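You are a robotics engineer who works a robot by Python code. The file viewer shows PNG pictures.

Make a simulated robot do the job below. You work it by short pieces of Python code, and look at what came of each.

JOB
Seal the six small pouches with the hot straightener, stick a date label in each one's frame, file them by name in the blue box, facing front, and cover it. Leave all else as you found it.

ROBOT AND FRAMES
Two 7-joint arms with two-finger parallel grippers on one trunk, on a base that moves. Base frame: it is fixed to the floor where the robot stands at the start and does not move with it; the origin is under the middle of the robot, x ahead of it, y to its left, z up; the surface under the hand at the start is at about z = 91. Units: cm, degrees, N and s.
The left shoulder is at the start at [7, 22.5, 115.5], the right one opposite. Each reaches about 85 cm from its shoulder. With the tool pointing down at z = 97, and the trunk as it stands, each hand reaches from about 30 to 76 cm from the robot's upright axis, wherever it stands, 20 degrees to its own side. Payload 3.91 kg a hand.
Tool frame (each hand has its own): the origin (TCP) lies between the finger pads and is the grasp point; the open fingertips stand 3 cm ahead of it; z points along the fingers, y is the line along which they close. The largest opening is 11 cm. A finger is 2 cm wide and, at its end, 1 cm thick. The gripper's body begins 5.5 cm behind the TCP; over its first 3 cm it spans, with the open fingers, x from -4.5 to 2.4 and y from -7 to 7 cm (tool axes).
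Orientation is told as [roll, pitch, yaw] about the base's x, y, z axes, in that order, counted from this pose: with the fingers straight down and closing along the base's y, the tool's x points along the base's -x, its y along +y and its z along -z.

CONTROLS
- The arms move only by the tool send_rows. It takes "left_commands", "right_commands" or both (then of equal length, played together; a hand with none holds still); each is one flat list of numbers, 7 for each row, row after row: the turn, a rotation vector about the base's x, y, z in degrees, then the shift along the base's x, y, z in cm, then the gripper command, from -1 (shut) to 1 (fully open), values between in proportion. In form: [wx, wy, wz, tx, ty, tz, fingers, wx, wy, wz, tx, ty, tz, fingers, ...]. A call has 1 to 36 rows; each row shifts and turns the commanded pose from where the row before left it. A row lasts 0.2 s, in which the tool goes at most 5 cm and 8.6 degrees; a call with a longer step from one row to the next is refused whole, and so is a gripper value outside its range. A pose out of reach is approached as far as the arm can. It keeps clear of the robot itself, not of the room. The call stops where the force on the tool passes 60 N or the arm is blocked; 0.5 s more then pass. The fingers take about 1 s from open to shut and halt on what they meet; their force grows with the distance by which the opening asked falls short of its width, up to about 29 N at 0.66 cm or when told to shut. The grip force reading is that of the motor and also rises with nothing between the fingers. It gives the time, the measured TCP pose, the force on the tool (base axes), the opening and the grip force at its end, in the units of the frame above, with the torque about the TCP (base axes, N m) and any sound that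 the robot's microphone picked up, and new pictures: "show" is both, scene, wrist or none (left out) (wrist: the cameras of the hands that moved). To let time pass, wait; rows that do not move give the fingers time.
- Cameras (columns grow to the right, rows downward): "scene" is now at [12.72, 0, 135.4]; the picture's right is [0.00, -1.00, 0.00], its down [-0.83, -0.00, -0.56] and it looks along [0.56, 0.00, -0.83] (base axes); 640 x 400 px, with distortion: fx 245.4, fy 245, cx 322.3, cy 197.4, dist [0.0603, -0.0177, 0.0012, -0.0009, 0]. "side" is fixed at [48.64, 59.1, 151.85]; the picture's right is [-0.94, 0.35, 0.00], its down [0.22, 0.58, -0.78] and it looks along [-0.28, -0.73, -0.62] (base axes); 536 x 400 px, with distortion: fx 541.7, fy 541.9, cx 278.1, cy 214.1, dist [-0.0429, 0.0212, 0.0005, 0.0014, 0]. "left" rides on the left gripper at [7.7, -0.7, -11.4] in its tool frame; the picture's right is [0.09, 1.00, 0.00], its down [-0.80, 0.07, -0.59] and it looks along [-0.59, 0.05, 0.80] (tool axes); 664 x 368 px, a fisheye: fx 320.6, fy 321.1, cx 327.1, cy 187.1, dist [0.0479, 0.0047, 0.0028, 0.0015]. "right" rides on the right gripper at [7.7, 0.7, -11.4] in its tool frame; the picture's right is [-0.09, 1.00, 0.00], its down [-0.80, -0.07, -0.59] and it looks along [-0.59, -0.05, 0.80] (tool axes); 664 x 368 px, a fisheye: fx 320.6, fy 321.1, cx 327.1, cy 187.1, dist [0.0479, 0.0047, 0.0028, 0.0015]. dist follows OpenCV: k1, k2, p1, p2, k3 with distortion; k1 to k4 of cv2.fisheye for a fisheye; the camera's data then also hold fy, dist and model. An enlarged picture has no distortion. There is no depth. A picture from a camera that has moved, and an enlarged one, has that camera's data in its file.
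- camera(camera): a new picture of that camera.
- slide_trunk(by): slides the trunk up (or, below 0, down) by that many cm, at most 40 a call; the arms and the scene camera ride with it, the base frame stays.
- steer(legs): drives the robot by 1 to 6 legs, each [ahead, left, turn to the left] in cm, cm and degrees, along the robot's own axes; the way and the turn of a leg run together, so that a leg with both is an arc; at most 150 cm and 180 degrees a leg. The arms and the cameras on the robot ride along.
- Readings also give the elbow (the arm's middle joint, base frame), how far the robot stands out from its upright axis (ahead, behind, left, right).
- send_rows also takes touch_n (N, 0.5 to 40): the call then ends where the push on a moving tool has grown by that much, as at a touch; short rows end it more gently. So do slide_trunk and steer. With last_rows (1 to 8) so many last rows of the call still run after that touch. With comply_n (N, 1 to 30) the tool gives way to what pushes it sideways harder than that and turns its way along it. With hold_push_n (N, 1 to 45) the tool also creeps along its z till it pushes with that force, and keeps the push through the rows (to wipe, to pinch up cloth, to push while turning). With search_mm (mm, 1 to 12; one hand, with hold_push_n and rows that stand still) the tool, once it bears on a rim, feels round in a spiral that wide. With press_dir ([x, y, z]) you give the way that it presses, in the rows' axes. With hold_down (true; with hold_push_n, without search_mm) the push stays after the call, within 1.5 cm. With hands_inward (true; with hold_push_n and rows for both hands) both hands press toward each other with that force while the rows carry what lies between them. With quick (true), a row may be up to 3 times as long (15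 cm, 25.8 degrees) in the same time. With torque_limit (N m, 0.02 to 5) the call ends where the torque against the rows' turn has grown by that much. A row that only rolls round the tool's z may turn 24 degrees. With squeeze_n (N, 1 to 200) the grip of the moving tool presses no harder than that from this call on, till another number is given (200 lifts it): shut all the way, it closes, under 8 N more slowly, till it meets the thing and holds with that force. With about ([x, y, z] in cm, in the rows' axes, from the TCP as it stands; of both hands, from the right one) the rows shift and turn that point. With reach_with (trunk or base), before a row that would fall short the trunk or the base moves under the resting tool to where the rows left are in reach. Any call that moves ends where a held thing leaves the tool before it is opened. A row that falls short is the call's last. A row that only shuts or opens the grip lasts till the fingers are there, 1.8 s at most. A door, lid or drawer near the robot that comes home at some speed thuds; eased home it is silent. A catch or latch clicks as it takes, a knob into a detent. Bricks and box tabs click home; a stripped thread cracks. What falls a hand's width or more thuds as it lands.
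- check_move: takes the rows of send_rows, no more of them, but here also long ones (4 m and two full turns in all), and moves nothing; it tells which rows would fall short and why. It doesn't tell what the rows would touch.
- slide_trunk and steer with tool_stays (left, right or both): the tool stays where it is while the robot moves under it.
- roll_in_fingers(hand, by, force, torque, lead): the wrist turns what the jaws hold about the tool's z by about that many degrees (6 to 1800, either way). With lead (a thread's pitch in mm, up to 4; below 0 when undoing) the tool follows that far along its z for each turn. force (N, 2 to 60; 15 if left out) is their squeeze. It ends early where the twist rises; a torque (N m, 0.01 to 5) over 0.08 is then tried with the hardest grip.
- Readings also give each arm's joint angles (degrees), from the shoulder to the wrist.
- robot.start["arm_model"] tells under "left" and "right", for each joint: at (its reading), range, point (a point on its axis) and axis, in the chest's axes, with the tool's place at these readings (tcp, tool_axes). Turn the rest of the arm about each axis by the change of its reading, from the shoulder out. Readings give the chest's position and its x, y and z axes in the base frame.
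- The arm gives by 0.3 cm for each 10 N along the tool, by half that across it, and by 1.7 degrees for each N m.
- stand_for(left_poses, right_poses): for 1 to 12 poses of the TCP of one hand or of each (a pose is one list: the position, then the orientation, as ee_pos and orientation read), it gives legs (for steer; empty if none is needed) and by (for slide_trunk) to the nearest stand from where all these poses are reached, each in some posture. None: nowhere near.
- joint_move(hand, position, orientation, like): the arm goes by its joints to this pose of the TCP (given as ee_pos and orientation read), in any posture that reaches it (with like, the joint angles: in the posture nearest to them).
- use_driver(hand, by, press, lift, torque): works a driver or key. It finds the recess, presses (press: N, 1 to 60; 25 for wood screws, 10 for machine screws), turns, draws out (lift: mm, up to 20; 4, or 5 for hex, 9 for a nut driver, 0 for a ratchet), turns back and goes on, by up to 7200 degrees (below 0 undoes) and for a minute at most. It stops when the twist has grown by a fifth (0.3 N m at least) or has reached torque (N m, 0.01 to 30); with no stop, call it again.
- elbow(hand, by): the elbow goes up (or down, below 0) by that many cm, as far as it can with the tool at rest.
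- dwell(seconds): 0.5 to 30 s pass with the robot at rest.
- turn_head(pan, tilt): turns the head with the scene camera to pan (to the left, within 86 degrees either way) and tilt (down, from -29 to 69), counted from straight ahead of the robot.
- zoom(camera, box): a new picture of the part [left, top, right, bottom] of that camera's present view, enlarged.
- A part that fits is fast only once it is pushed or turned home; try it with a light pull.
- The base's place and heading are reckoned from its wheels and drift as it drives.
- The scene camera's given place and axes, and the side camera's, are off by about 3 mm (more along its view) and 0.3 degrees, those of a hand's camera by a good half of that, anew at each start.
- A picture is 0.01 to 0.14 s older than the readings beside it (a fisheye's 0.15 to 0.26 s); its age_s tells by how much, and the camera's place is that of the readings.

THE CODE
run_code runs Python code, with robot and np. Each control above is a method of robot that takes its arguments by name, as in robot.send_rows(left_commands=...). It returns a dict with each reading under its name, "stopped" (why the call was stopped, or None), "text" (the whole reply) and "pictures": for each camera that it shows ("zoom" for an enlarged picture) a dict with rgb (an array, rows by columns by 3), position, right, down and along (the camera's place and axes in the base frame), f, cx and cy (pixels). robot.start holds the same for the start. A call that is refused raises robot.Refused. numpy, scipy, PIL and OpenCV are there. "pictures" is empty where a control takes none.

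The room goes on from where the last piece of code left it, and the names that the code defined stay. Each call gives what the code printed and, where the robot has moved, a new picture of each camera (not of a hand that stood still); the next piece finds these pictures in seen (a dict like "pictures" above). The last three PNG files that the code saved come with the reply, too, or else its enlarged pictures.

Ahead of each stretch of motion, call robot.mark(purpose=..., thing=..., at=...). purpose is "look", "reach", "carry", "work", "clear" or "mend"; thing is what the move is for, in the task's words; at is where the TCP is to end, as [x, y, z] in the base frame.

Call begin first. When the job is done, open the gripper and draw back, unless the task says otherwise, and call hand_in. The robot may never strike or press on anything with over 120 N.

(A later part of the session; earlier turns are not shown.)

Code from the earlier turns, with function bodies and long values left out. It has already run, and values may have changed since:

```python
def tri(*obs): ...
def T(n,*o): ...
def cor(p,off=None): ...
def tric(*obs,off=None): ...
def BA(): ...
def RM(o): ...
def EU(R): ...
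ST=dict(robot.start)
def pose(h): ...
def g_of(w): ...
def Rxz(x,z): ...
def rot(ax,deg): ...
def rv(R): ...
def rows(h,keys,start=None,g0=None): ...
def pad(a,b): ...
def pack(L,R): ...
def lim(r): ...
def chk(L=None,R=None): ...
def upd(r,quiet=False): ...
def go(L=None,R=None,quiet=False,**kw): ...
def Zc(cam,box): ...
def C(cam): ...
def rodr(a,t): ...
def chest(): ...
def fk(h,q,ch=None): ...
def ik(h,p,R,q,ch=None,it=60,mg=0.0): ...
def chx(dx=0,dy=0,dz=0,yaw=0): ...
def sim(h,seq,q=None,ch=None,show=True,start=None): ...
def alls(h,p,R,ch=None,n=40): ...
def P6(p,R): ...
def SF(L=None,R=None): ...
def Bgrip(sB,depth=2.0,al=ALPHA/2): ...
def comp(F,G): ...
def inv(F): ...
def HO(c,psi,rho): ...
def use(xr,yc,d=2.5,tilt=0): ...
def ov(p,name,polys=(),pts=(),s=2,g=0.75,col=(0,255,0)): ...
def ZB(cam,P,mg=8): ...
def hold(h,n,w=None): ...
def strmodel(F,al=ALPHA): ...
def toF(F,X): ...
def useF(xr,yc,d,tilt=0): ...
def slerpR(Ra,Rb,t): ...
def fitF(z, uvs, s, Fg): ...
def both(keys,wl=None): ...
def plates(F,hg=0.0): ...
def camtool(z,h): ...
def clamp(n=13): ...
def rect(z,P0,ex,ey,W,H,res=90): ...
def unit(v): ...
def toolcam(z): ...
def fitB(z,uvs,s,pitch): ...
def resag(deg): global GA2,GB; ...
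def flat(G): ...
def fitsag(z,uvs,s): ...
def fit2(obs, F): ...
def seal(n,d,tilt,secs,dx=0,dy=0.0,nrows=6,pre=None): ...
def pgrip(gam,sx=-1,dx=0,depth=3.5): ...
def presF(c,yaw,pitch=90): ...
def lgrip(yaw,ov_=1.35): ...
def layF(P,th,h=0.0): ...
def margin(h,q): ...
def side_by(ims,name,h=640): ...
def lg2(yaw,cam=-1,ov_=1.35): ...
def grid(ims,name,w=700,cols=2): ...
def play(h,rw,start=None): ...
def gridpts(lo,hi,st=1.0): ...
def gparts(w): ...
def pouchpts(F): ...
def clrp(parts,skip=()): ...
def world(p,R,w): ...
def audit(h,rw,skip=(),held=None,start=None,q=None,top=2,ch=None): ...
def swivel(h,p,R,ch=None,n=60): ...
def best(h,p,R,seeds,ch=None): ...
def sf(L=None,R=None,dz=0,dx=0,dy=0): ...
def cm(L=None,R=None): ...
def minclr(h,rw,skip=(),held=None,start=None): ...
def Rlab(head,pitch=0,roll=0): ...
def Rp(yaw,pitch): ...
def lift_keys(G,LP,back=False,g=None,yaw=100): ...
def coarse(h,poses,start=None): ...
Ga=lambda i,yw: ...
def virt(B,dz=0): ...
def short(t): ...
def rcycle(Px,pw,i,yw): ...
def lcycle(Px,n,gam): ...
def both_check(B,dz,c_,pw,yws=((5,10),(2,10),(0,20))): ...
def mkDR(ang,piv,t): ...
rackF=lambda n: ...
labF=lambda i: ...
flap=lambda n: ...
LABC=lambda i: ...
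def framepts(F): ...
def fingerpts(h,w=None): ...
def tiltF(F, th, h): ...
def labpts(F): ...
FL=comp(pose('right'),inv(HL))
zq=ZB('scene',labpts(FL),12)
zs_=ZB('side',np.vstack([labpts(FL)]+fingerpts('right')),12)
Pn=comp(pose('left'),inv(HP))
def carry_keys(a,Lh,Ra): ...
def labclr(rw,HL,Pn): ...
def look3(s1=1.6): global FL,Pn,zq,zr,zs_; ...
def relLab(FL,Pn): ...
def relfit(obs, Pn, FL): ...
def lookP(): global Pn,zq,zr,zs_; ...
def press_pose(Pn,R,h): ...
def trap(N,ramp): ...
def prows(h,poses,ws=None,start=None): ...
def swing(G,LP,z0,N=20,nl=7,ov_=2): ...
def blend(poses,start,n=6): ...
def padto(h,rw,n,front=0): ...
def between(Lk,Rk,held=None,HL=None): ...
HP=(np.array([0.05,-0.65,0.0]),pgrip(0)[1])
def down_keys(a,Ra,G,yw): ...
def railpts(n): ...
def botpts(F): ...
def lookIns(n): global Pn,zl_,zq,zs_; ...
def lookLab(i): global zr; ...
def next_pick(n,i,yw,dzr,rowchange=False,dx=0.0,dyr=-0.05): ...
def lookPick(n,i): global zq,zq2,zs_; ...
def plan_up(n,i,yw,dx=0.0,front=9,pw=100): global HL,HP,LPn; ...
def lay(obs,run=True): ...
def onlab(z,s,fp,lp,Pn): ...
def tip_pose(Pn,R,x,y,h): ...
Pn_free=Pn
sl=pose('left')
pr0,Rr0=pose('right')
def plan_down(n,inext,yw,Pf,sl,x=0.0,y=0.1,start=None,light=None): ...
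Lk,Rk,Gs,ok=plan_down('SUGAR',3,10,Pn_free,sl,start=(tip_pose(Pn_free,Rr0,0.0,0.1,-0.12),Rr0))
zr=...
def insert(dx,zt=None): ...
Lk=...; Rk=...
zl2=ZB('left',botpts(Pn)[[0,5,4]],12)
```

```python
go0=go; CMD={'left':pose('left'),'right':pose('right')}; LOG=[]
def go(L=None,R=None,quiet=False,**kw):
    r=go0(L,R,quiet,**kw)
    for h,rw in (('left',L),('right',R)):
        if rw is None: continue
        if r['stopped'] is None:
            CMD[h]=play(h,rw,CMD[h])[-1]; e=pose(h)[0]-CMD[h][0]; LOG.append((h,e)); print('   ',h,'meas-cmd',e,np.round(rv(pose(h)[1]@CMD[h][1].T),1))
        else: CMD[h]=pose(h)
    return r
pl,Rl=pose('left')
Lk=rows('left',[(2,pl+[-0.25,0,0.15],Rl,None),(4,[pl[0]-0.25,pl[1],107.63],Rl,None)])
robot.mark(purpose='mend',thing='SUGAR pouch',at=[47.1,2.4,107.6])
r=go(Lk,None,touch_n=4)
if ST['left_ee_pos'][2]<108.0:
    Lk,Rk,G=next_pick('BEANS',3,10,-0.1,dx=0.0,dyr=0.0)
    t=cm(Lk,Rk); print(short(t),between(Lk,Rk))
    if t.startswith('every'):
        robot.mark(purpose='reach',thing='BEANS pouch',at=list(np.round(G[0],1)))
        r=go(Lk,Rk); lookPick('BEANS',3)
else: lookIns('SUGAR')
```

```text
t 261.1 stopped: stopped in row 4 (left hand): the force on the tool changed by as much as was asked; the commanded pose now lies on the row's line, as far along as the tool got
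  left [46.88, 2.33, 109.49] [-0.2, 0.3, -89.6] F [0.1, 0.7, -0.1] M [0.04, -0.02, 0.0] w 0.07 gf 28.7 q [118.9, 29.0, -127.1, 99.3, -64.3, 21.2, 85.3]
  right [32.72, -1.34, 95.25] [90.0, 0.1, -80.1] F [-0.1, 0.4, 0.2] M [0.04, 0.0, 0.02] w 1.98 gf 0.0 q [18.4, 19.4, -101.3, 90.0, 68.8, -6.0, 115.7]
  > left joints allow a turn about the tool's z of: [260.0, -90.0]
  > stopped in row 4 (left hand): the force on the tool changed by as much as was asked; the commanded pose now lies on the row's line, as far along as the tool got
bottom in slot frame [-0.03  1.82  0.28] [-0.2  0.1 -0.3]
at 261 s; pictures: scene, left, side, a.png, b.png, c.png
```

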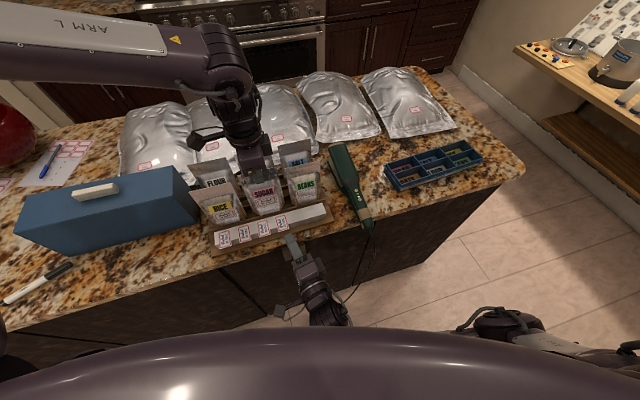

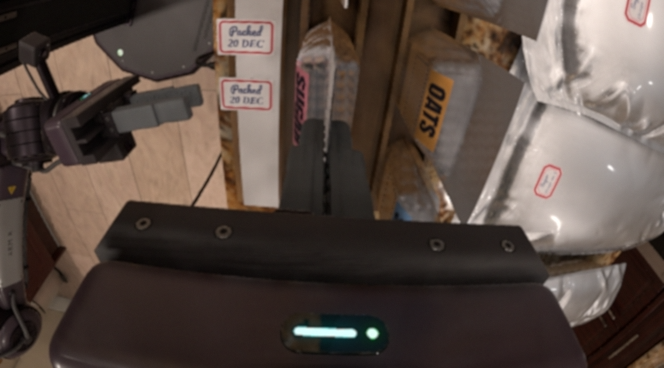

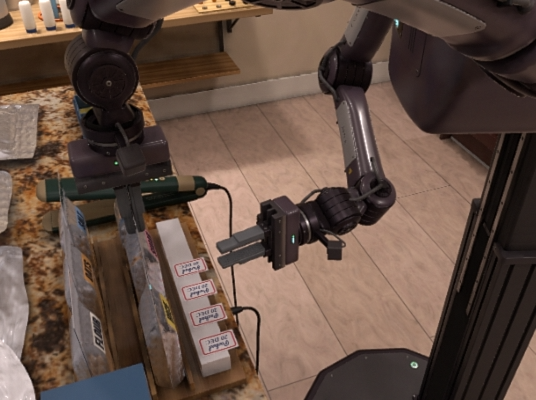

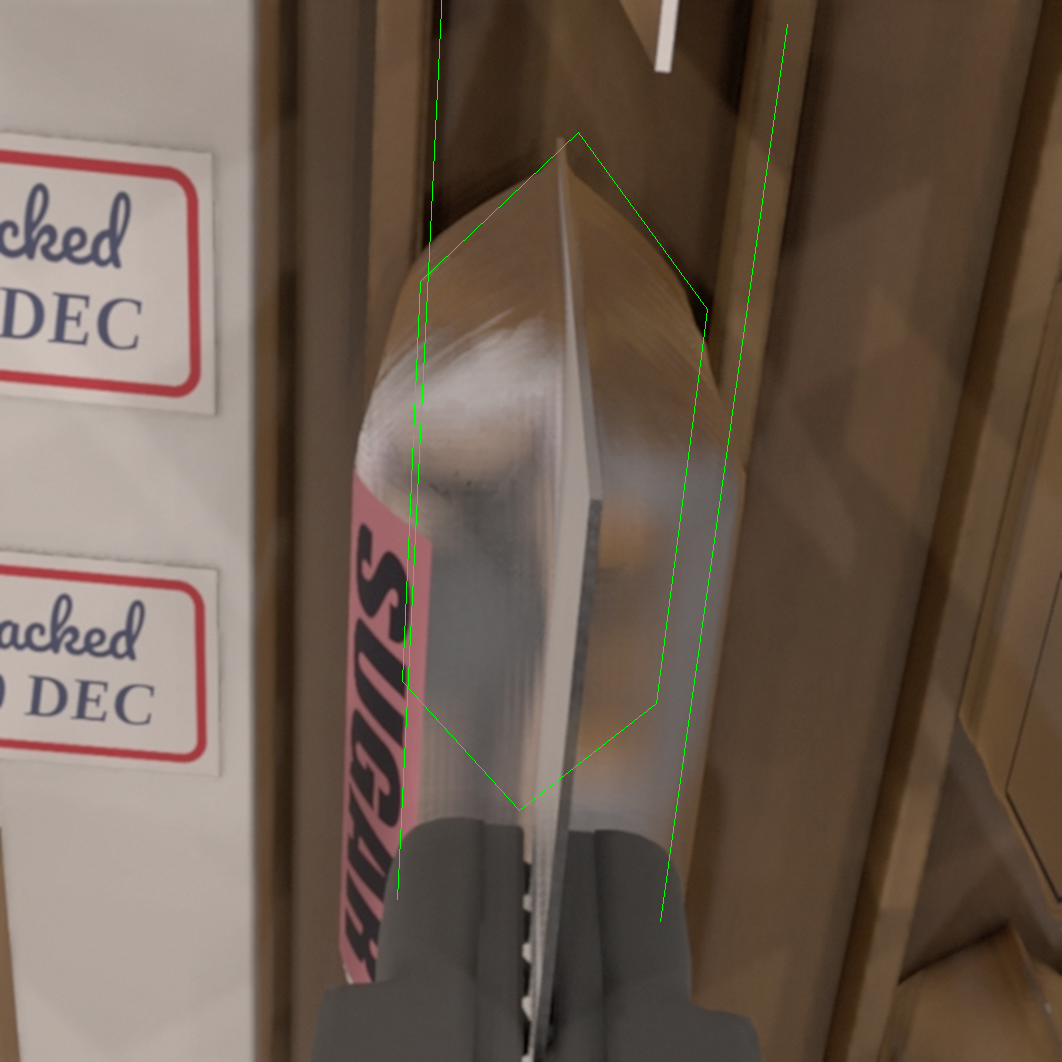

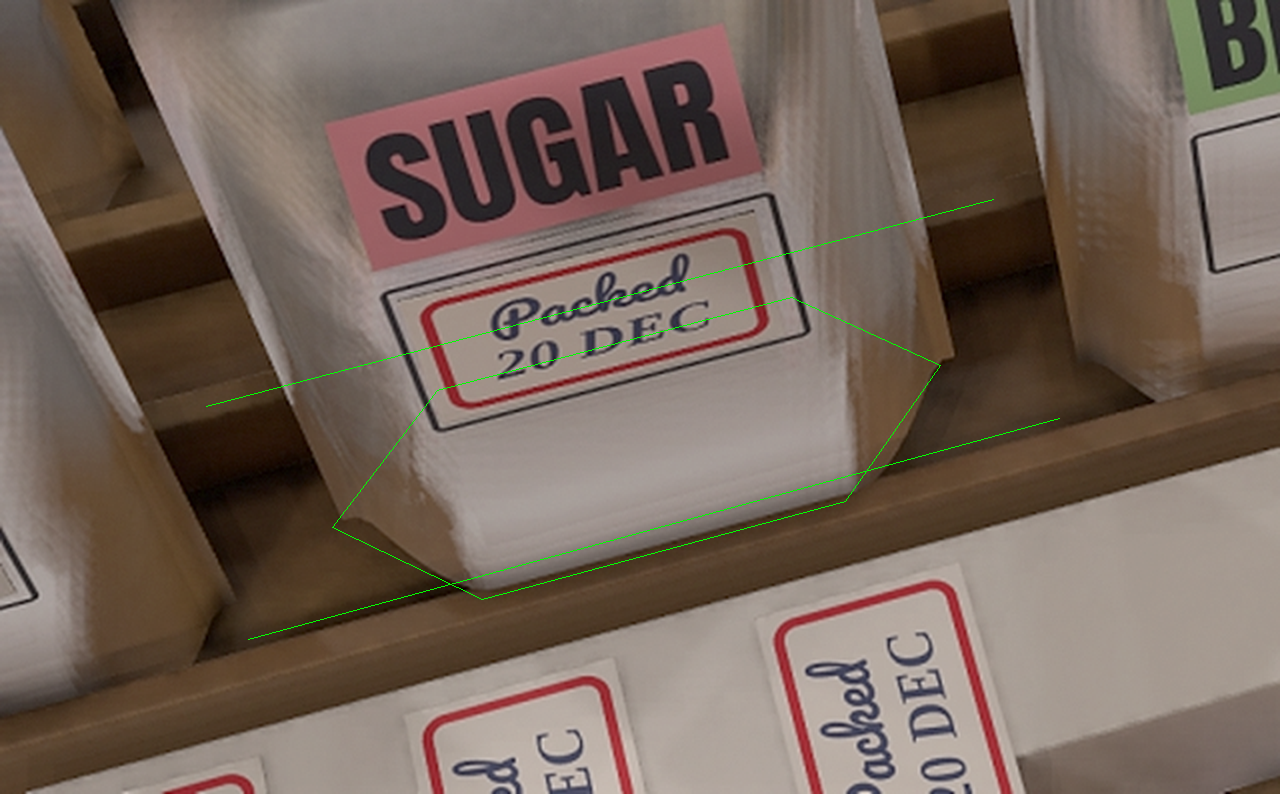

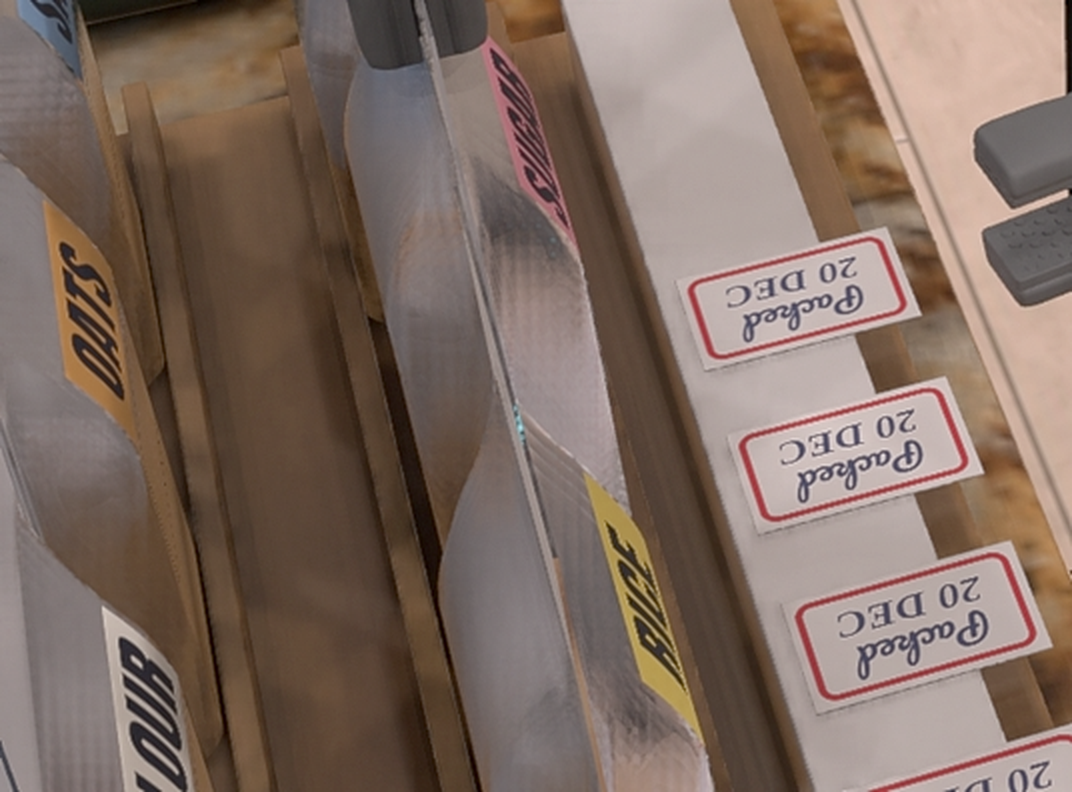

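```python
def leanF(S,th,zf,h,dx=0.0):
    R=rot([1,0,0],th); e=np.array([0,-16.25,1.9])
    return comp(S,(e+[dx,h,zf]-R@e,R))
def ins_keys(S,HP,top=2.03,first=2,gap=0.17):
    K=[(first,7,-0.35,top-0.28),(2,6,gap+0.18,top-0.33),(2,3,gap+0.03,top-1.03),(2,0,0.0,-0.03)]
    return [(n,*comp(leanF(S,th,zf,h),HP),None) for n,th,zf,h in K]
S=rackF('SUGAR')
Lk=rows('left',[(3,*comp(leanF(S,6,-0.4,2.3),HP),None)]+ins_keys(S,HP))
print(lim(Lk),short(cm(Lk,None)))
r=go(Lk,None,touch_n=5)
if ST['left_ee_pos'][2]<108.0:
    Lk,Rk,G=next_pick('BEANS',3,10,-0.1,dx=0.0,dyr=0.0)
    t=cm(Lk,Rk); print(short(t),between(Lk,Rk))
    if t.startswith('every'):
        robot.mark(purpose='reach',thing='BEANS pouch',at=list(np.round(G[0],1)))
        r=go(Lk,Rk); lookPick('BEANS',3)
else: lookIns('SUGAR')
```

```text
(11, np.float64(2.6), np.float64(0.9)) OK
t 264.5 stopped: stopped in row 11 (left hand): the force on the tool changed by as much as was asked; the commanded pose now lies on the row's line, as far along as the tool got
  left [47.21, 2.33, 107.68] [0.4, -0.2, -89.9] F [0.7, 0.2, -0.3] M [0.03, -0.04, 0.02] w 0.07 gf 29.4 q [114.7, 30.3, -124.5, 98.5, -65.6, 17.2, 83.9]
  right [32.69, -1.35, 95.26] [90.0, 0.0, -80.1] F [0.1, 0.3, 0.3] M [0.01, -0.02, -0.03] w 1.98 gf 0.0 q [18.4, 19.5, -101.3, 90.2, 68.9, -6.1, 115.6]
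  > left joints allow a turn about the tool's z of: [260.0, -90.0]
  > stopped in row 11 (left hand): the force on the tool changed by as much as was asked; the commanded pose now lies on the row's line, as far along as the tool got
OK [12.1, 12.1, 12.2, 12.4, 12.2, 11.8, 11.6, 11.6, 11.8, 12.8]
t 268.6 stopped: None
  left [47.19, -8.79, 107.82] [-0.1, 0.1, -89.4] F [0.1, 0.4, 0.0] M [-0.04, 0.02, 0.01] w 0.07 gf 28.8 q [109.0, 11.1, -120.1, 80.5, -67.1, 22.5, 87.9]
  right [35.93, -0.59, 95.07] [89.8, -0.1, -79.8] F [0.1, 0.0, -0.1] M [0.0, 0.0, 0.01] w 0.0 gf 27.0 q [20.1, 16.2, -98.3, 85.5, 64.6, -7.2, 118.0]
  > left joints allow a turn about the tool's z of: [280.0, -90.0]
  > right joints allow a turn about the tool's z of: [100.0, -300.0]
    left meas-cmd [ 0.02 -0.11  0.17] [0.1 0.1 0.3]
    right meas-cmd [-0.12  0.04 -0.08] [-0.2  0.2 -0.1]
at 269 s; pictures: scene, right, left, side, a.png, b.png
```

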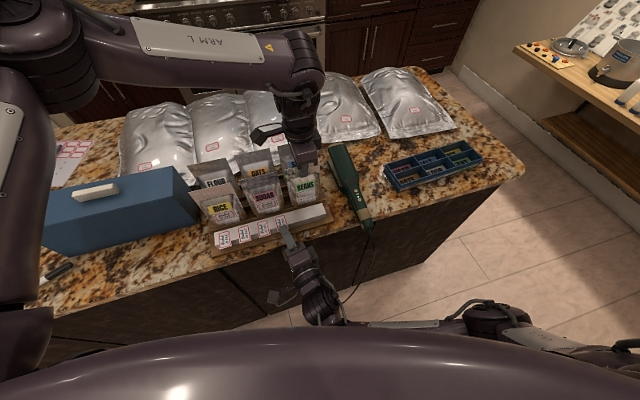

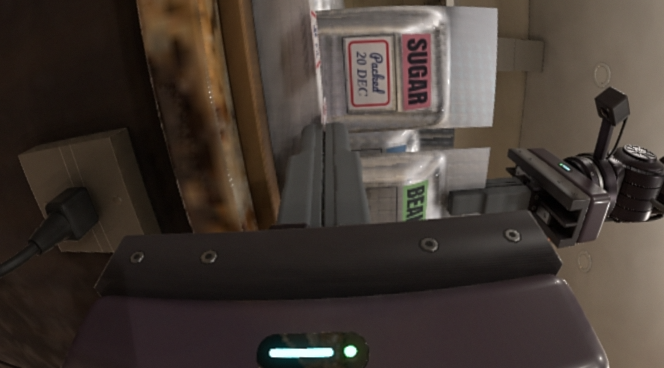

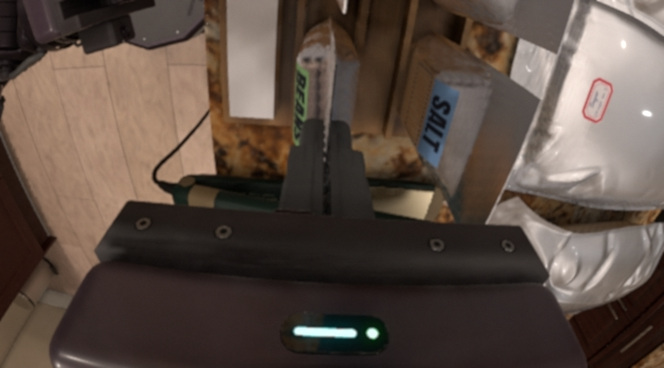

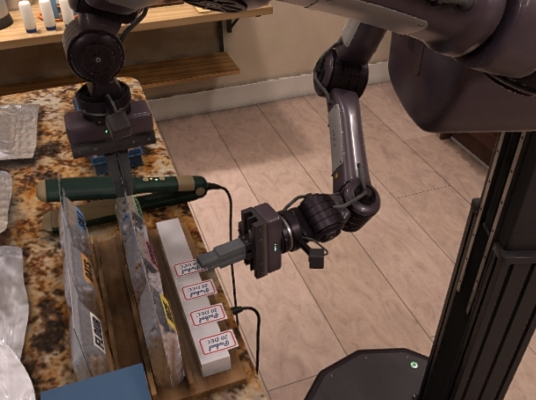

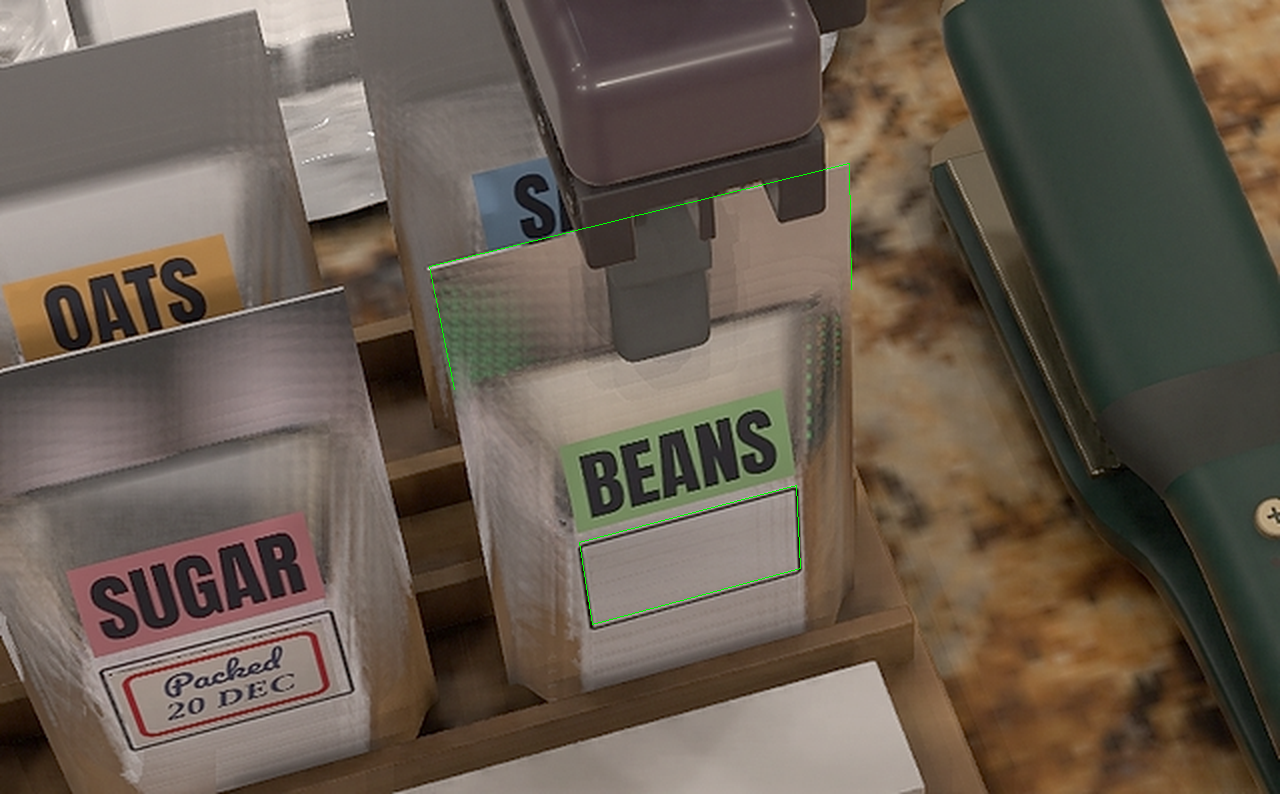

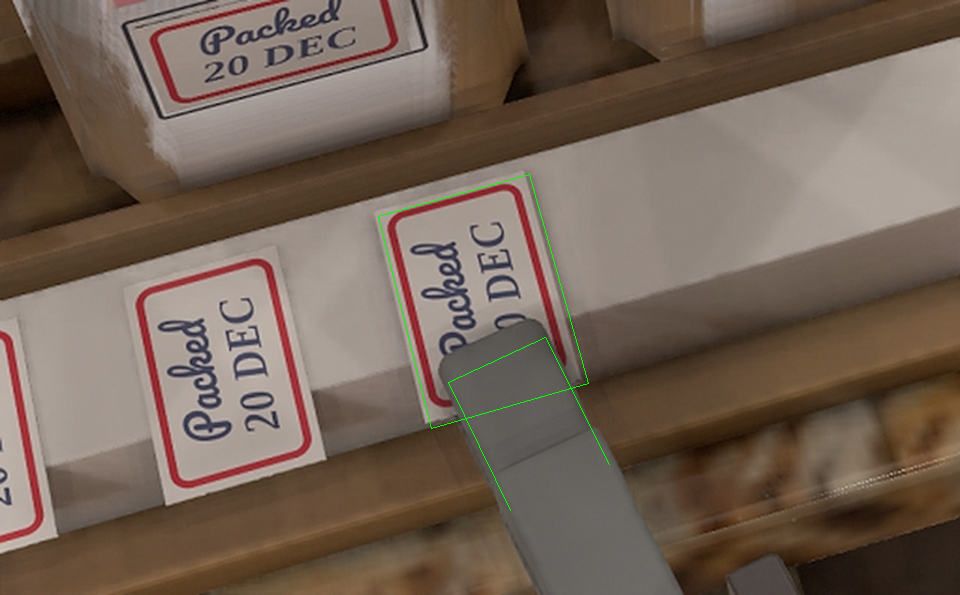

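```python
Lk,Rk,Lh,ok=plan_up('BEANS',3,10,dx=0.0,front=12)
if ok:
    robot.mark(purpose='carry',thing='date label',at=list(np.round(Lh[0],1)))
    r=go(Lk,Rk); look3(); print(relLab(FL,Pn))
```

```text
HP [ 0.11 -0.43  0.  ] HL [-4.28 -0.5   0.  ] (34, np.float64(7.8), np.float64(3.6)) (34, np.float64(2.2), np.float64(3.1))
[3.7, 3.7, 5.5, 8.5, 11.8, 14.2, 15.0, 14.7, 13.9, 13.2, 12.8, 12.7, 12.6, 12.6, 12.8, 12.6, 12.1, 11.9, 11.2, 9.7, 7.8, 6.1, 4.4, 3.3, 2.7, 2.2, 2.3, 2.3, 2.2, 2.2, 2.1, 1.9, 1.2, 0.8]
[(1.6, 'held', 'SUGAR', 1), (1.6, 'held', 'SUGAR', 2)] [(2.4, 'fing', 'bar', 1), (4.4, 'fing', 'bar', 2)] OK
t 276.3 stopped: None
  left [50.36, 14.52, 116.84] [-89.6, -0.1, 9.9] F [0.1, 0.8, -1.5] M [0.17, 0.07, -0.02] w 0.07 gf 28.4 q [71.4, 89.2, -102.9, 104.7, 20.9, 47.9, 167.2]
  right [48.32, 3.82, 122.09] [70.7, 3.6, -70.6] F [-0.1, 0.2, -0.4] M [-0.05, 0.01, -0.05] w 0.0 gf 26.9 q [25.8, -3.1, -50.3, 110.0, 5.0, -60.1, 109.1]
  > left joints allow a turn about the tool's z of: [340.0, 0.0]
  > right joints allow a turn about the tool's z of: [10.0, -330.0]
    left meas-cmd [-0.06 -0.03 -0.09] [ 0.3  0.2 -0.2]
    right meas-cmd [-0.07  0.03 -0.07] [ 0.  -0.2 -0. ]
(array([ 2.55, -0.08,  1.17]), array([-0.15, 19.72,  0.04]))
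at 276 s; pictures: scene, right, left, side, a.png, b.png, c.png
```

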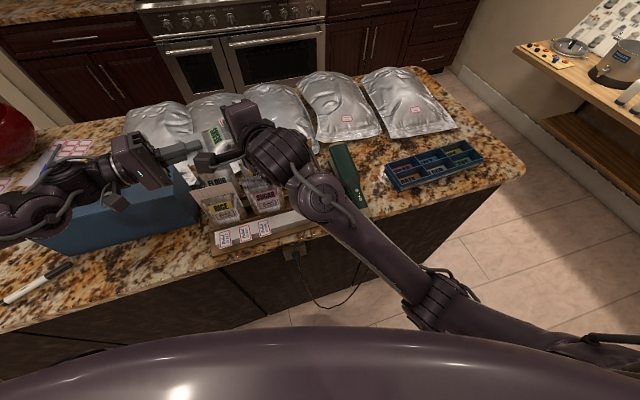

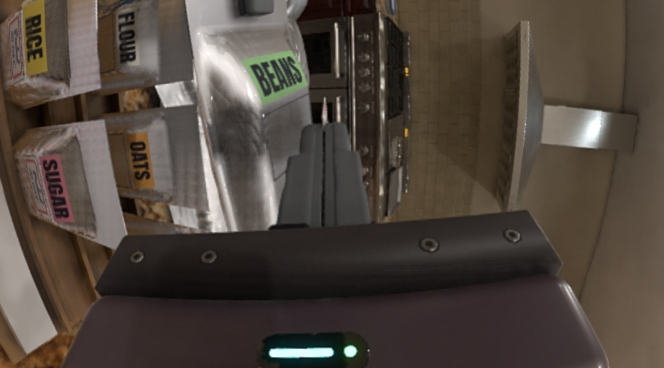

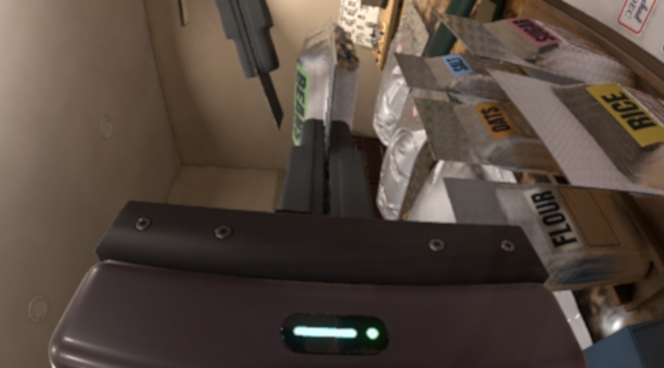

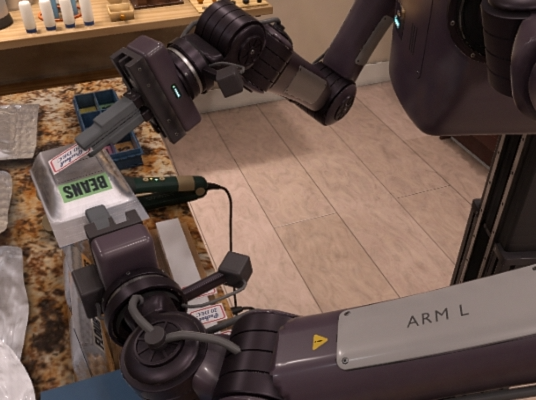

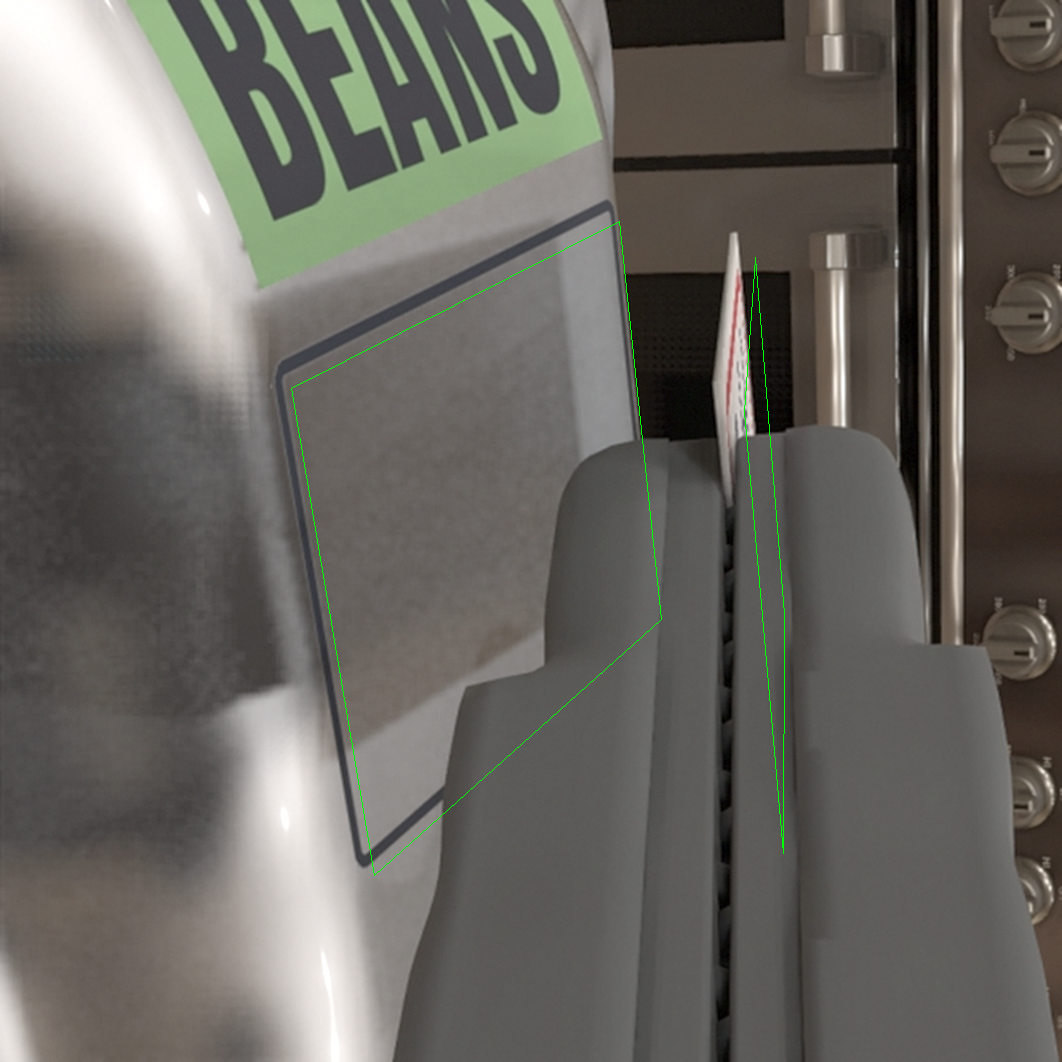

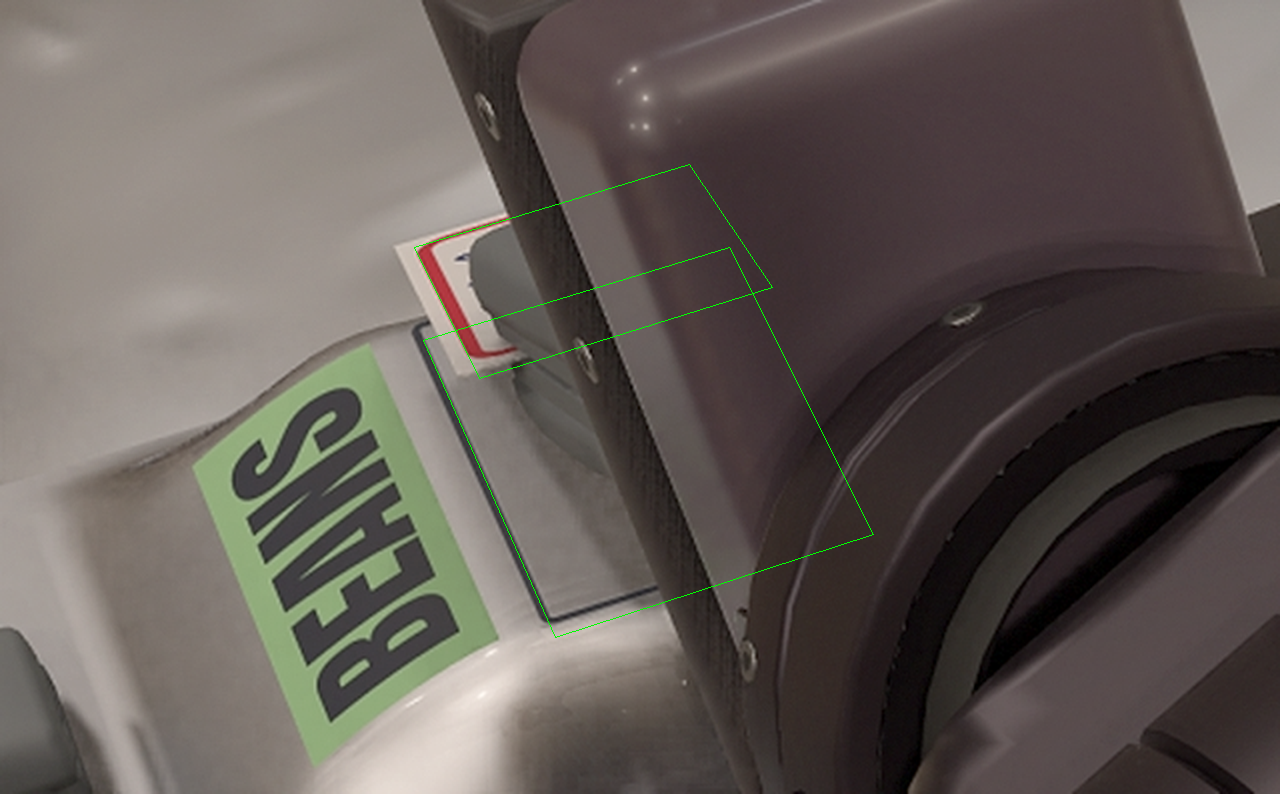

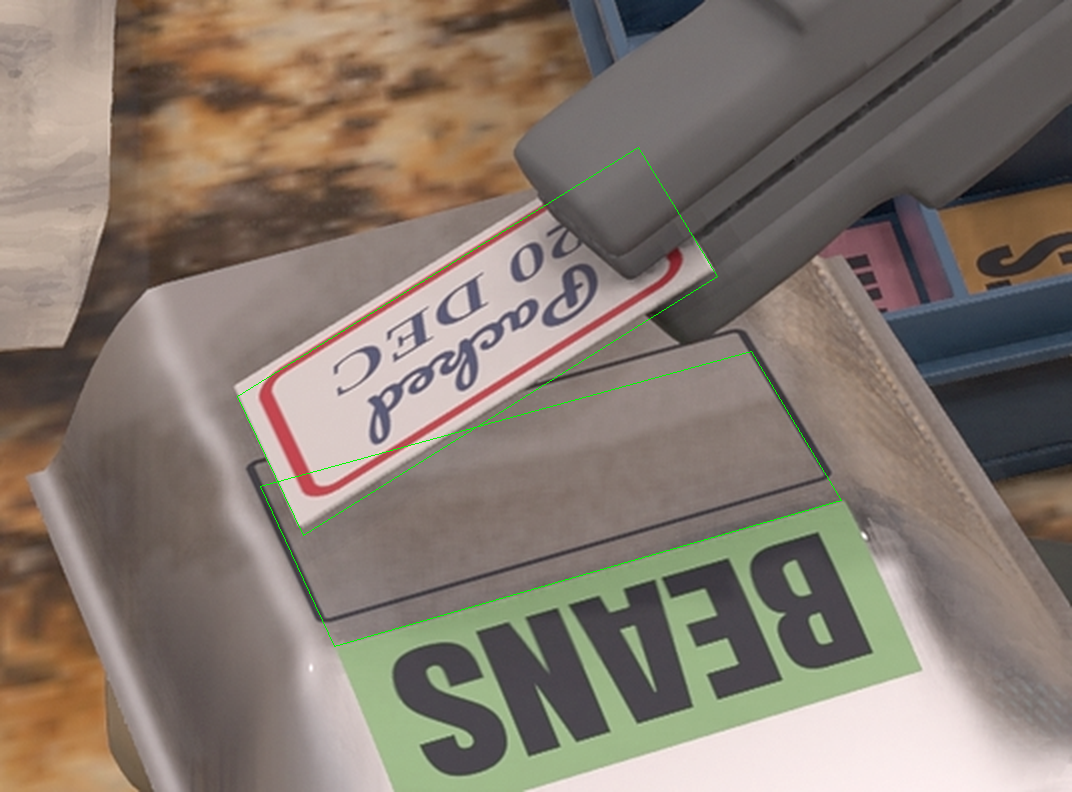

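```python
def lay(obs,run=True):
    global sl,Pn_free
    d,e=relfit(obs,Pn,FL); far,rr=relLab(FL,Pn); far=far+d
    mv=np.array([2.41,0,-0.14])-far; print('fit',d,round(e,3),'far edge',far,'move',mv)
    pr,Rr=pose('right'); tg=pr+Pn[1]@mv; upv=FL[1][:,2]; back=-Pn[1][:,0]; n_=Pn[1][:,2]
    a=tg+0.55*upv
    A=rows('right',[(2,pr+Pn[1]@(mv*[1,1,0.5]),Rr,None),(2,tg,Rr,None)])
    Z=lambda g:np.array([[0,0,0,0,0,0,g]])
    B=rows('right',[(2,a,Rr,0.9),(5,a+1.85*back+0.1*n_,Rr,0.9),(3,a+1.5*back+0.5*n_,Rr,0.0)],start=(tg,Rr),g0=g_of(0.9))
    Rk=np.vstack([A,Z(-1.0),Z(-1.0),Z(g_of(0.9)),B])
    if run and e<0.12 and np.abs(mv[:2]).max()<0.6:
        robot.mark(purpose='work',thing='date label',at=list(np.round(tg,1)))
        r=go(None,Rk); lookP(); sl=pose('left'); Pn_free=Pn
lay([(zr,1.6,{0:(280,372),1:(609,204),3:(364,862)},{1:(734,233)}),(zq,2,{0:(549,622),1:(415,328)},{1:(393,246),0:(456,376)}),(zs_,2,{0:(830,475),1:(320,621),2:(249,467),3:(741,331)},{1:(303,526),2:(235,388),0:(715,270)})])
```

```text
fit [-0.05  0.16 -0.13] 0.063 far edge [2.5  0.08 1.05] move [-0.09 -0.08 -1.19]
t 280.5 stopped: None
  left [50.34, 14.52, 116.81] [-89.7, -0.1, 9.8] F [0.3, -0.6, -2.2] M [0.18, 0.03, 0.0] w 0.07 gf 28.9 q [71.2, 89.0, -103.1, 104.6, 21.6, 47.9, 167.4]
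  right [47.09, 3.65, 121.98] [70.4, 3.5, -70.6] F [0.2, 0.0, 0.4] M [0.01, 0.02, -0.02] w 0.0 gf 22.3 q [24.8, -1.3, -51.2, 112.6, 5.9, -61.0, 109.2]
  > right joints allow a turn about the tool's z of: [20.0, -330.0]
    right meas-cmd [ 0.07  0.17 -0.01] [-0.1  0.  -0. ]
at 281 s; pictures: scene, right, side, a.png, b.png, c.png
```

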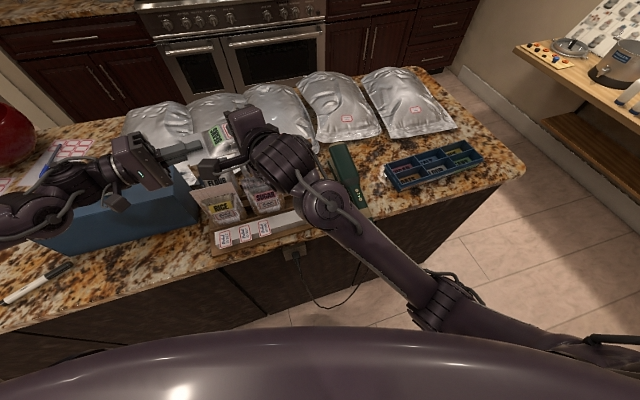

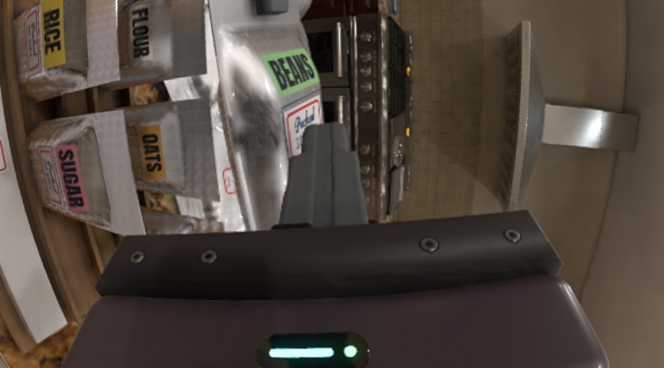

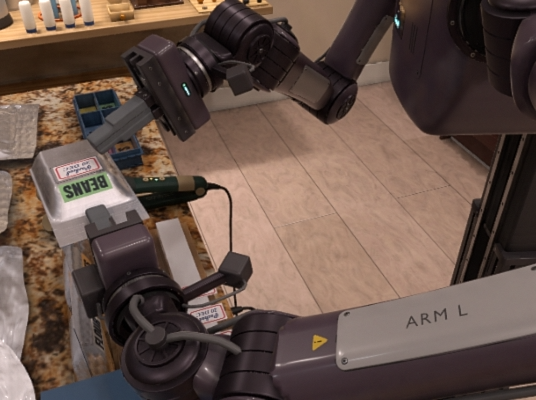

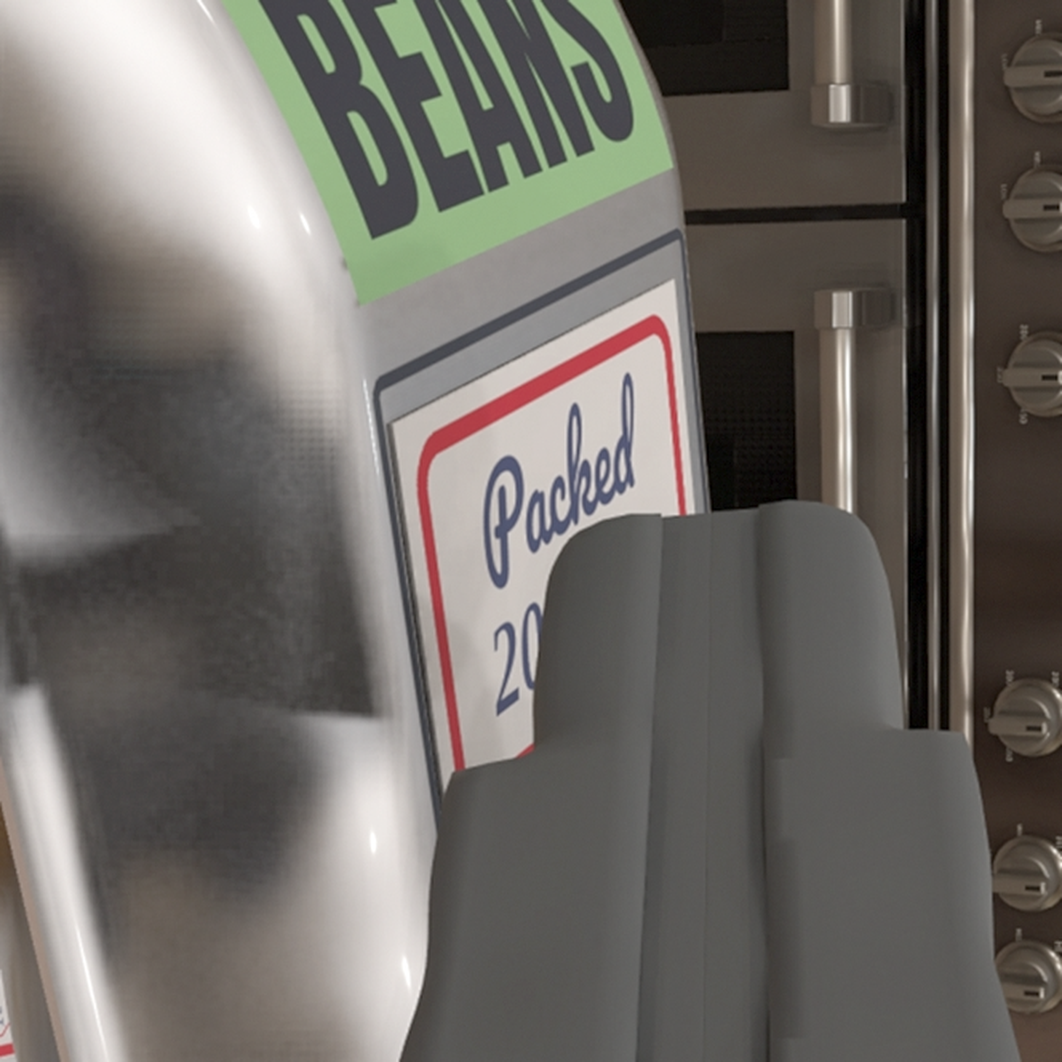

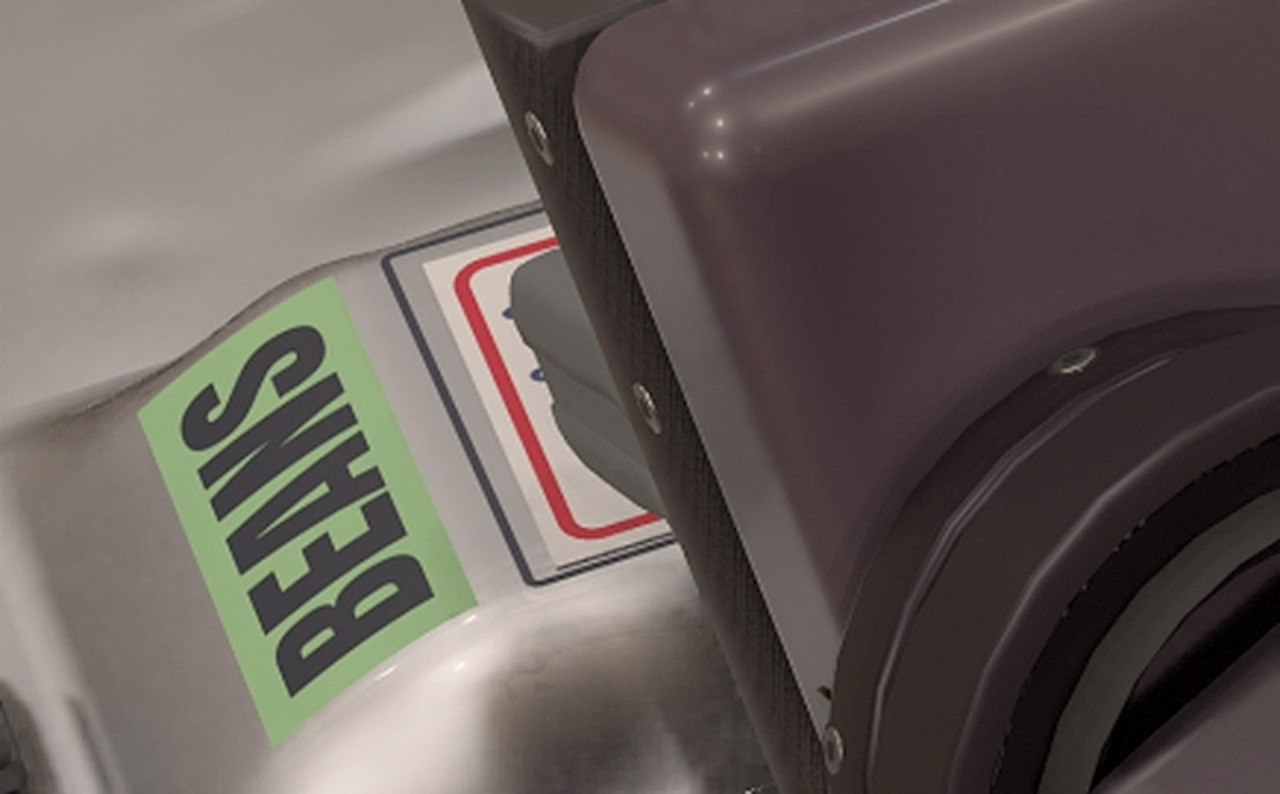

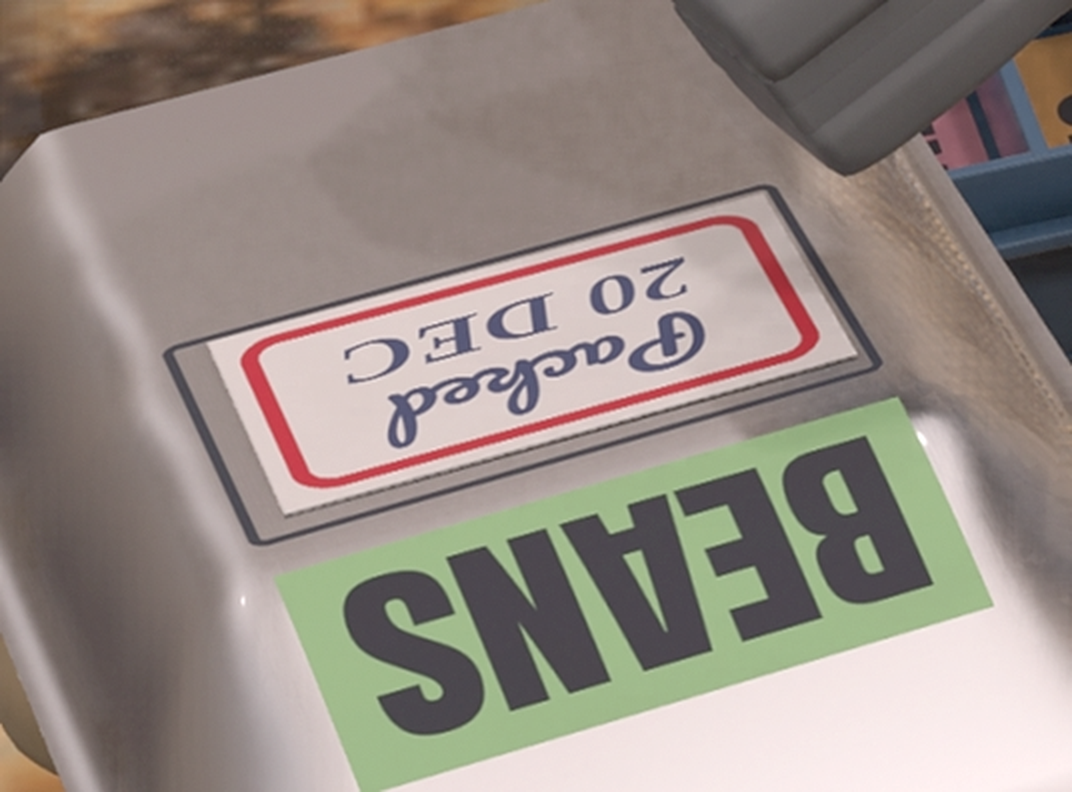

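```python
def press(dx=0,dy=0):
    pr,Rr=pose('right'); Pf=Pn_free
    Rk=rows('right',[(3,tip_pose(Pf,Rr,-0.3-dx,-dy,0.55),Rr,None),(2,tip_pose(Pf,Rr,-dx,-dy,-0.02),Rr,None),(1,tip_pose(Pf,Rr,0,0,-0.18),Rr,None),(2,tip_pose(Pf,Rr,0,0,-0.77),Rr,None),(1,tip_pose(Pf,Rr,0,0,-0.77),Rr,None)])
    r=go(None,Rk); return (tip_pose(Pf,Rr,0,0,-0.77),Rr)
def plan_down(n,inext,yw,st,Rend=None):
    Gs=comp(leanF(rackF(n),7,-0.45,2.7),HP)
    Lk=prows('left',blend(swing(Gs,sl,Gs[0][2])[::-1],sl),start=sl)
    a=st[0]+[0,0,0.75]
    if Rend is None:
        Gn=Ga(inext,yw); Gn=(Gn[0]+[0,0,-0.03],Gn[1]); Rk=rows('right',down_keys(a,st[1],Gn,yw),start=st)
    else: Rk=rows('right',Rend(a,st[1]),start=st)
    Lk=padto('left',Lk,0,front=5); N=max(len(Lk),len(Rk)); Rk=padto('right',Rk,N); Lk=padto('left',Lk,N)
    b=between(Lk,Rk,HP); cl=minclr('left',Lk,skip=[n,n+'f','rails'],held=HP); cr=minclr('right',Rk,skip=[n,n+'f']+['lab%d'%k for k in range(inext+1,6)]); t=cm(Lk,Rk)
    print(lim(Lk),lim(Rk)); print(b); print(cl[:2],cr[:2],short(t))
    return Lk,Rk,Gs,(t.startswith('every') and min(b[2:])>1.0 and cl[0][0]>0.9 and cr[0][0]>1.0)
def lookDown(n,i):
    lookIns(n)
    if i>=0:
        zr=ZB('right',np.vstack([LABC(i)]+fingerpts('right')),25); ov(zr,'c.png',polys=[LABC(i)[[0,1,2,3,0]]]+fingerpts('right'),s=1.2)
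st=press(0.07,0.12)
if ST['right_ft_force'][2]>3.5 or ST['left_moment'][0]>0.6:
    Lk,Rk,Gs,ok=plan_down('BEANS',2,10,st)
    if ok:
        robot.mark(purpose='carry',thing='BEANS pouch',at=list(np.round(comp(rackF('BEANS'),HP)[0],1)))
        r=go(Lk,Rk); lookDown('BEANS',2)
```

```text
t 282.4 stopped: None
  left [50.37, 14.54, 116.66] [-88.7, 0.0, 10.2] F [0.6, 1.5, -6.5] M [0.81, 0.17, 0.15] w 0.08 gf 28.5 q [71.5, 89.5, -102.9, 105.0, 19.7, 47.5, 166.6]
  right [49.45, 4.05, 120.14] [70.9, 3.6, -70.5] F [-0.9, -1.3, 6.6] M [-0.02, -0.16, -0.09] w 0.0 gf 22.4 q [25.8, -2.4, -50.7, 106.7, 4.9, -56.2, 110.1]
  > right joints allow a turn about the tool's z of: [10.0, -310.0]
    right meas-cmd [-0.13  0.05  0.34] [ 0.1 -0.4  0. ]
(30, np.float64(8.0), np.float64(3.0)) (30, np.float64(2.4), np.float64(3.3))
[1.2, 2.2, 2.1, 2.0, 2.0, 3.2, 4.2, 4.3, 4.3, 4.7, 6.0, 7.4, 8.7, 10.2, 11.6, 12.7, 14.0, 15.2, 15.8, 15.7, 16.0, 16.5, 17.0, 16.9, 15.7, 14.2, 13.2, 12.8, 12.5, 12.4]
[(1.4, 'held', 'SUGARf', 21), (1.5, 'held', 'SUGARf', 20)] [(2.2, 'fing', 'lab2', 17), (2.2, 'fing', 'lab2', 18)] OK
t 289.7 stopped: None
  left [45.68, -8.84, 110.94] [6.7, -0.2, -89.5] F [-0.2, 0.3, -2.0] M [0.0, 0.0, 0.03] w 0.07 gf 29.0 q [118.3, 10.9, -123.3, 91.3, -62.7, 20.2, 97.3]
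  right [32.5, 3.57, 94.98] [89.8, 0.1, -79.7] F [-0.3, -0.4, 0.9] M [0.02, 0.0, -0.04] w 2.04 gf 0.1 q [16.5, 11.2, -101.9, 84.0, 69.9, -6.8, 113.4]
  > left joints allow a turn about the tool's z of: [280.0, -80.0]
  > right joints allow a turn about the tool's z of: [100.0, -290.0]
    left meas-cmd [-0.08 -0.07  0.19] [0.1 0.1 0.4]
    right meas-cmd [ 0.01  0.01 -0.15] [-0.1  0.3 -0.1]
bottom in slot frame [ 0.09  3.23 -0.36] [6.7  0.21 0.19]
at 290 s; pictures: scene, right, left, side, a.png, b.png, c.png
```

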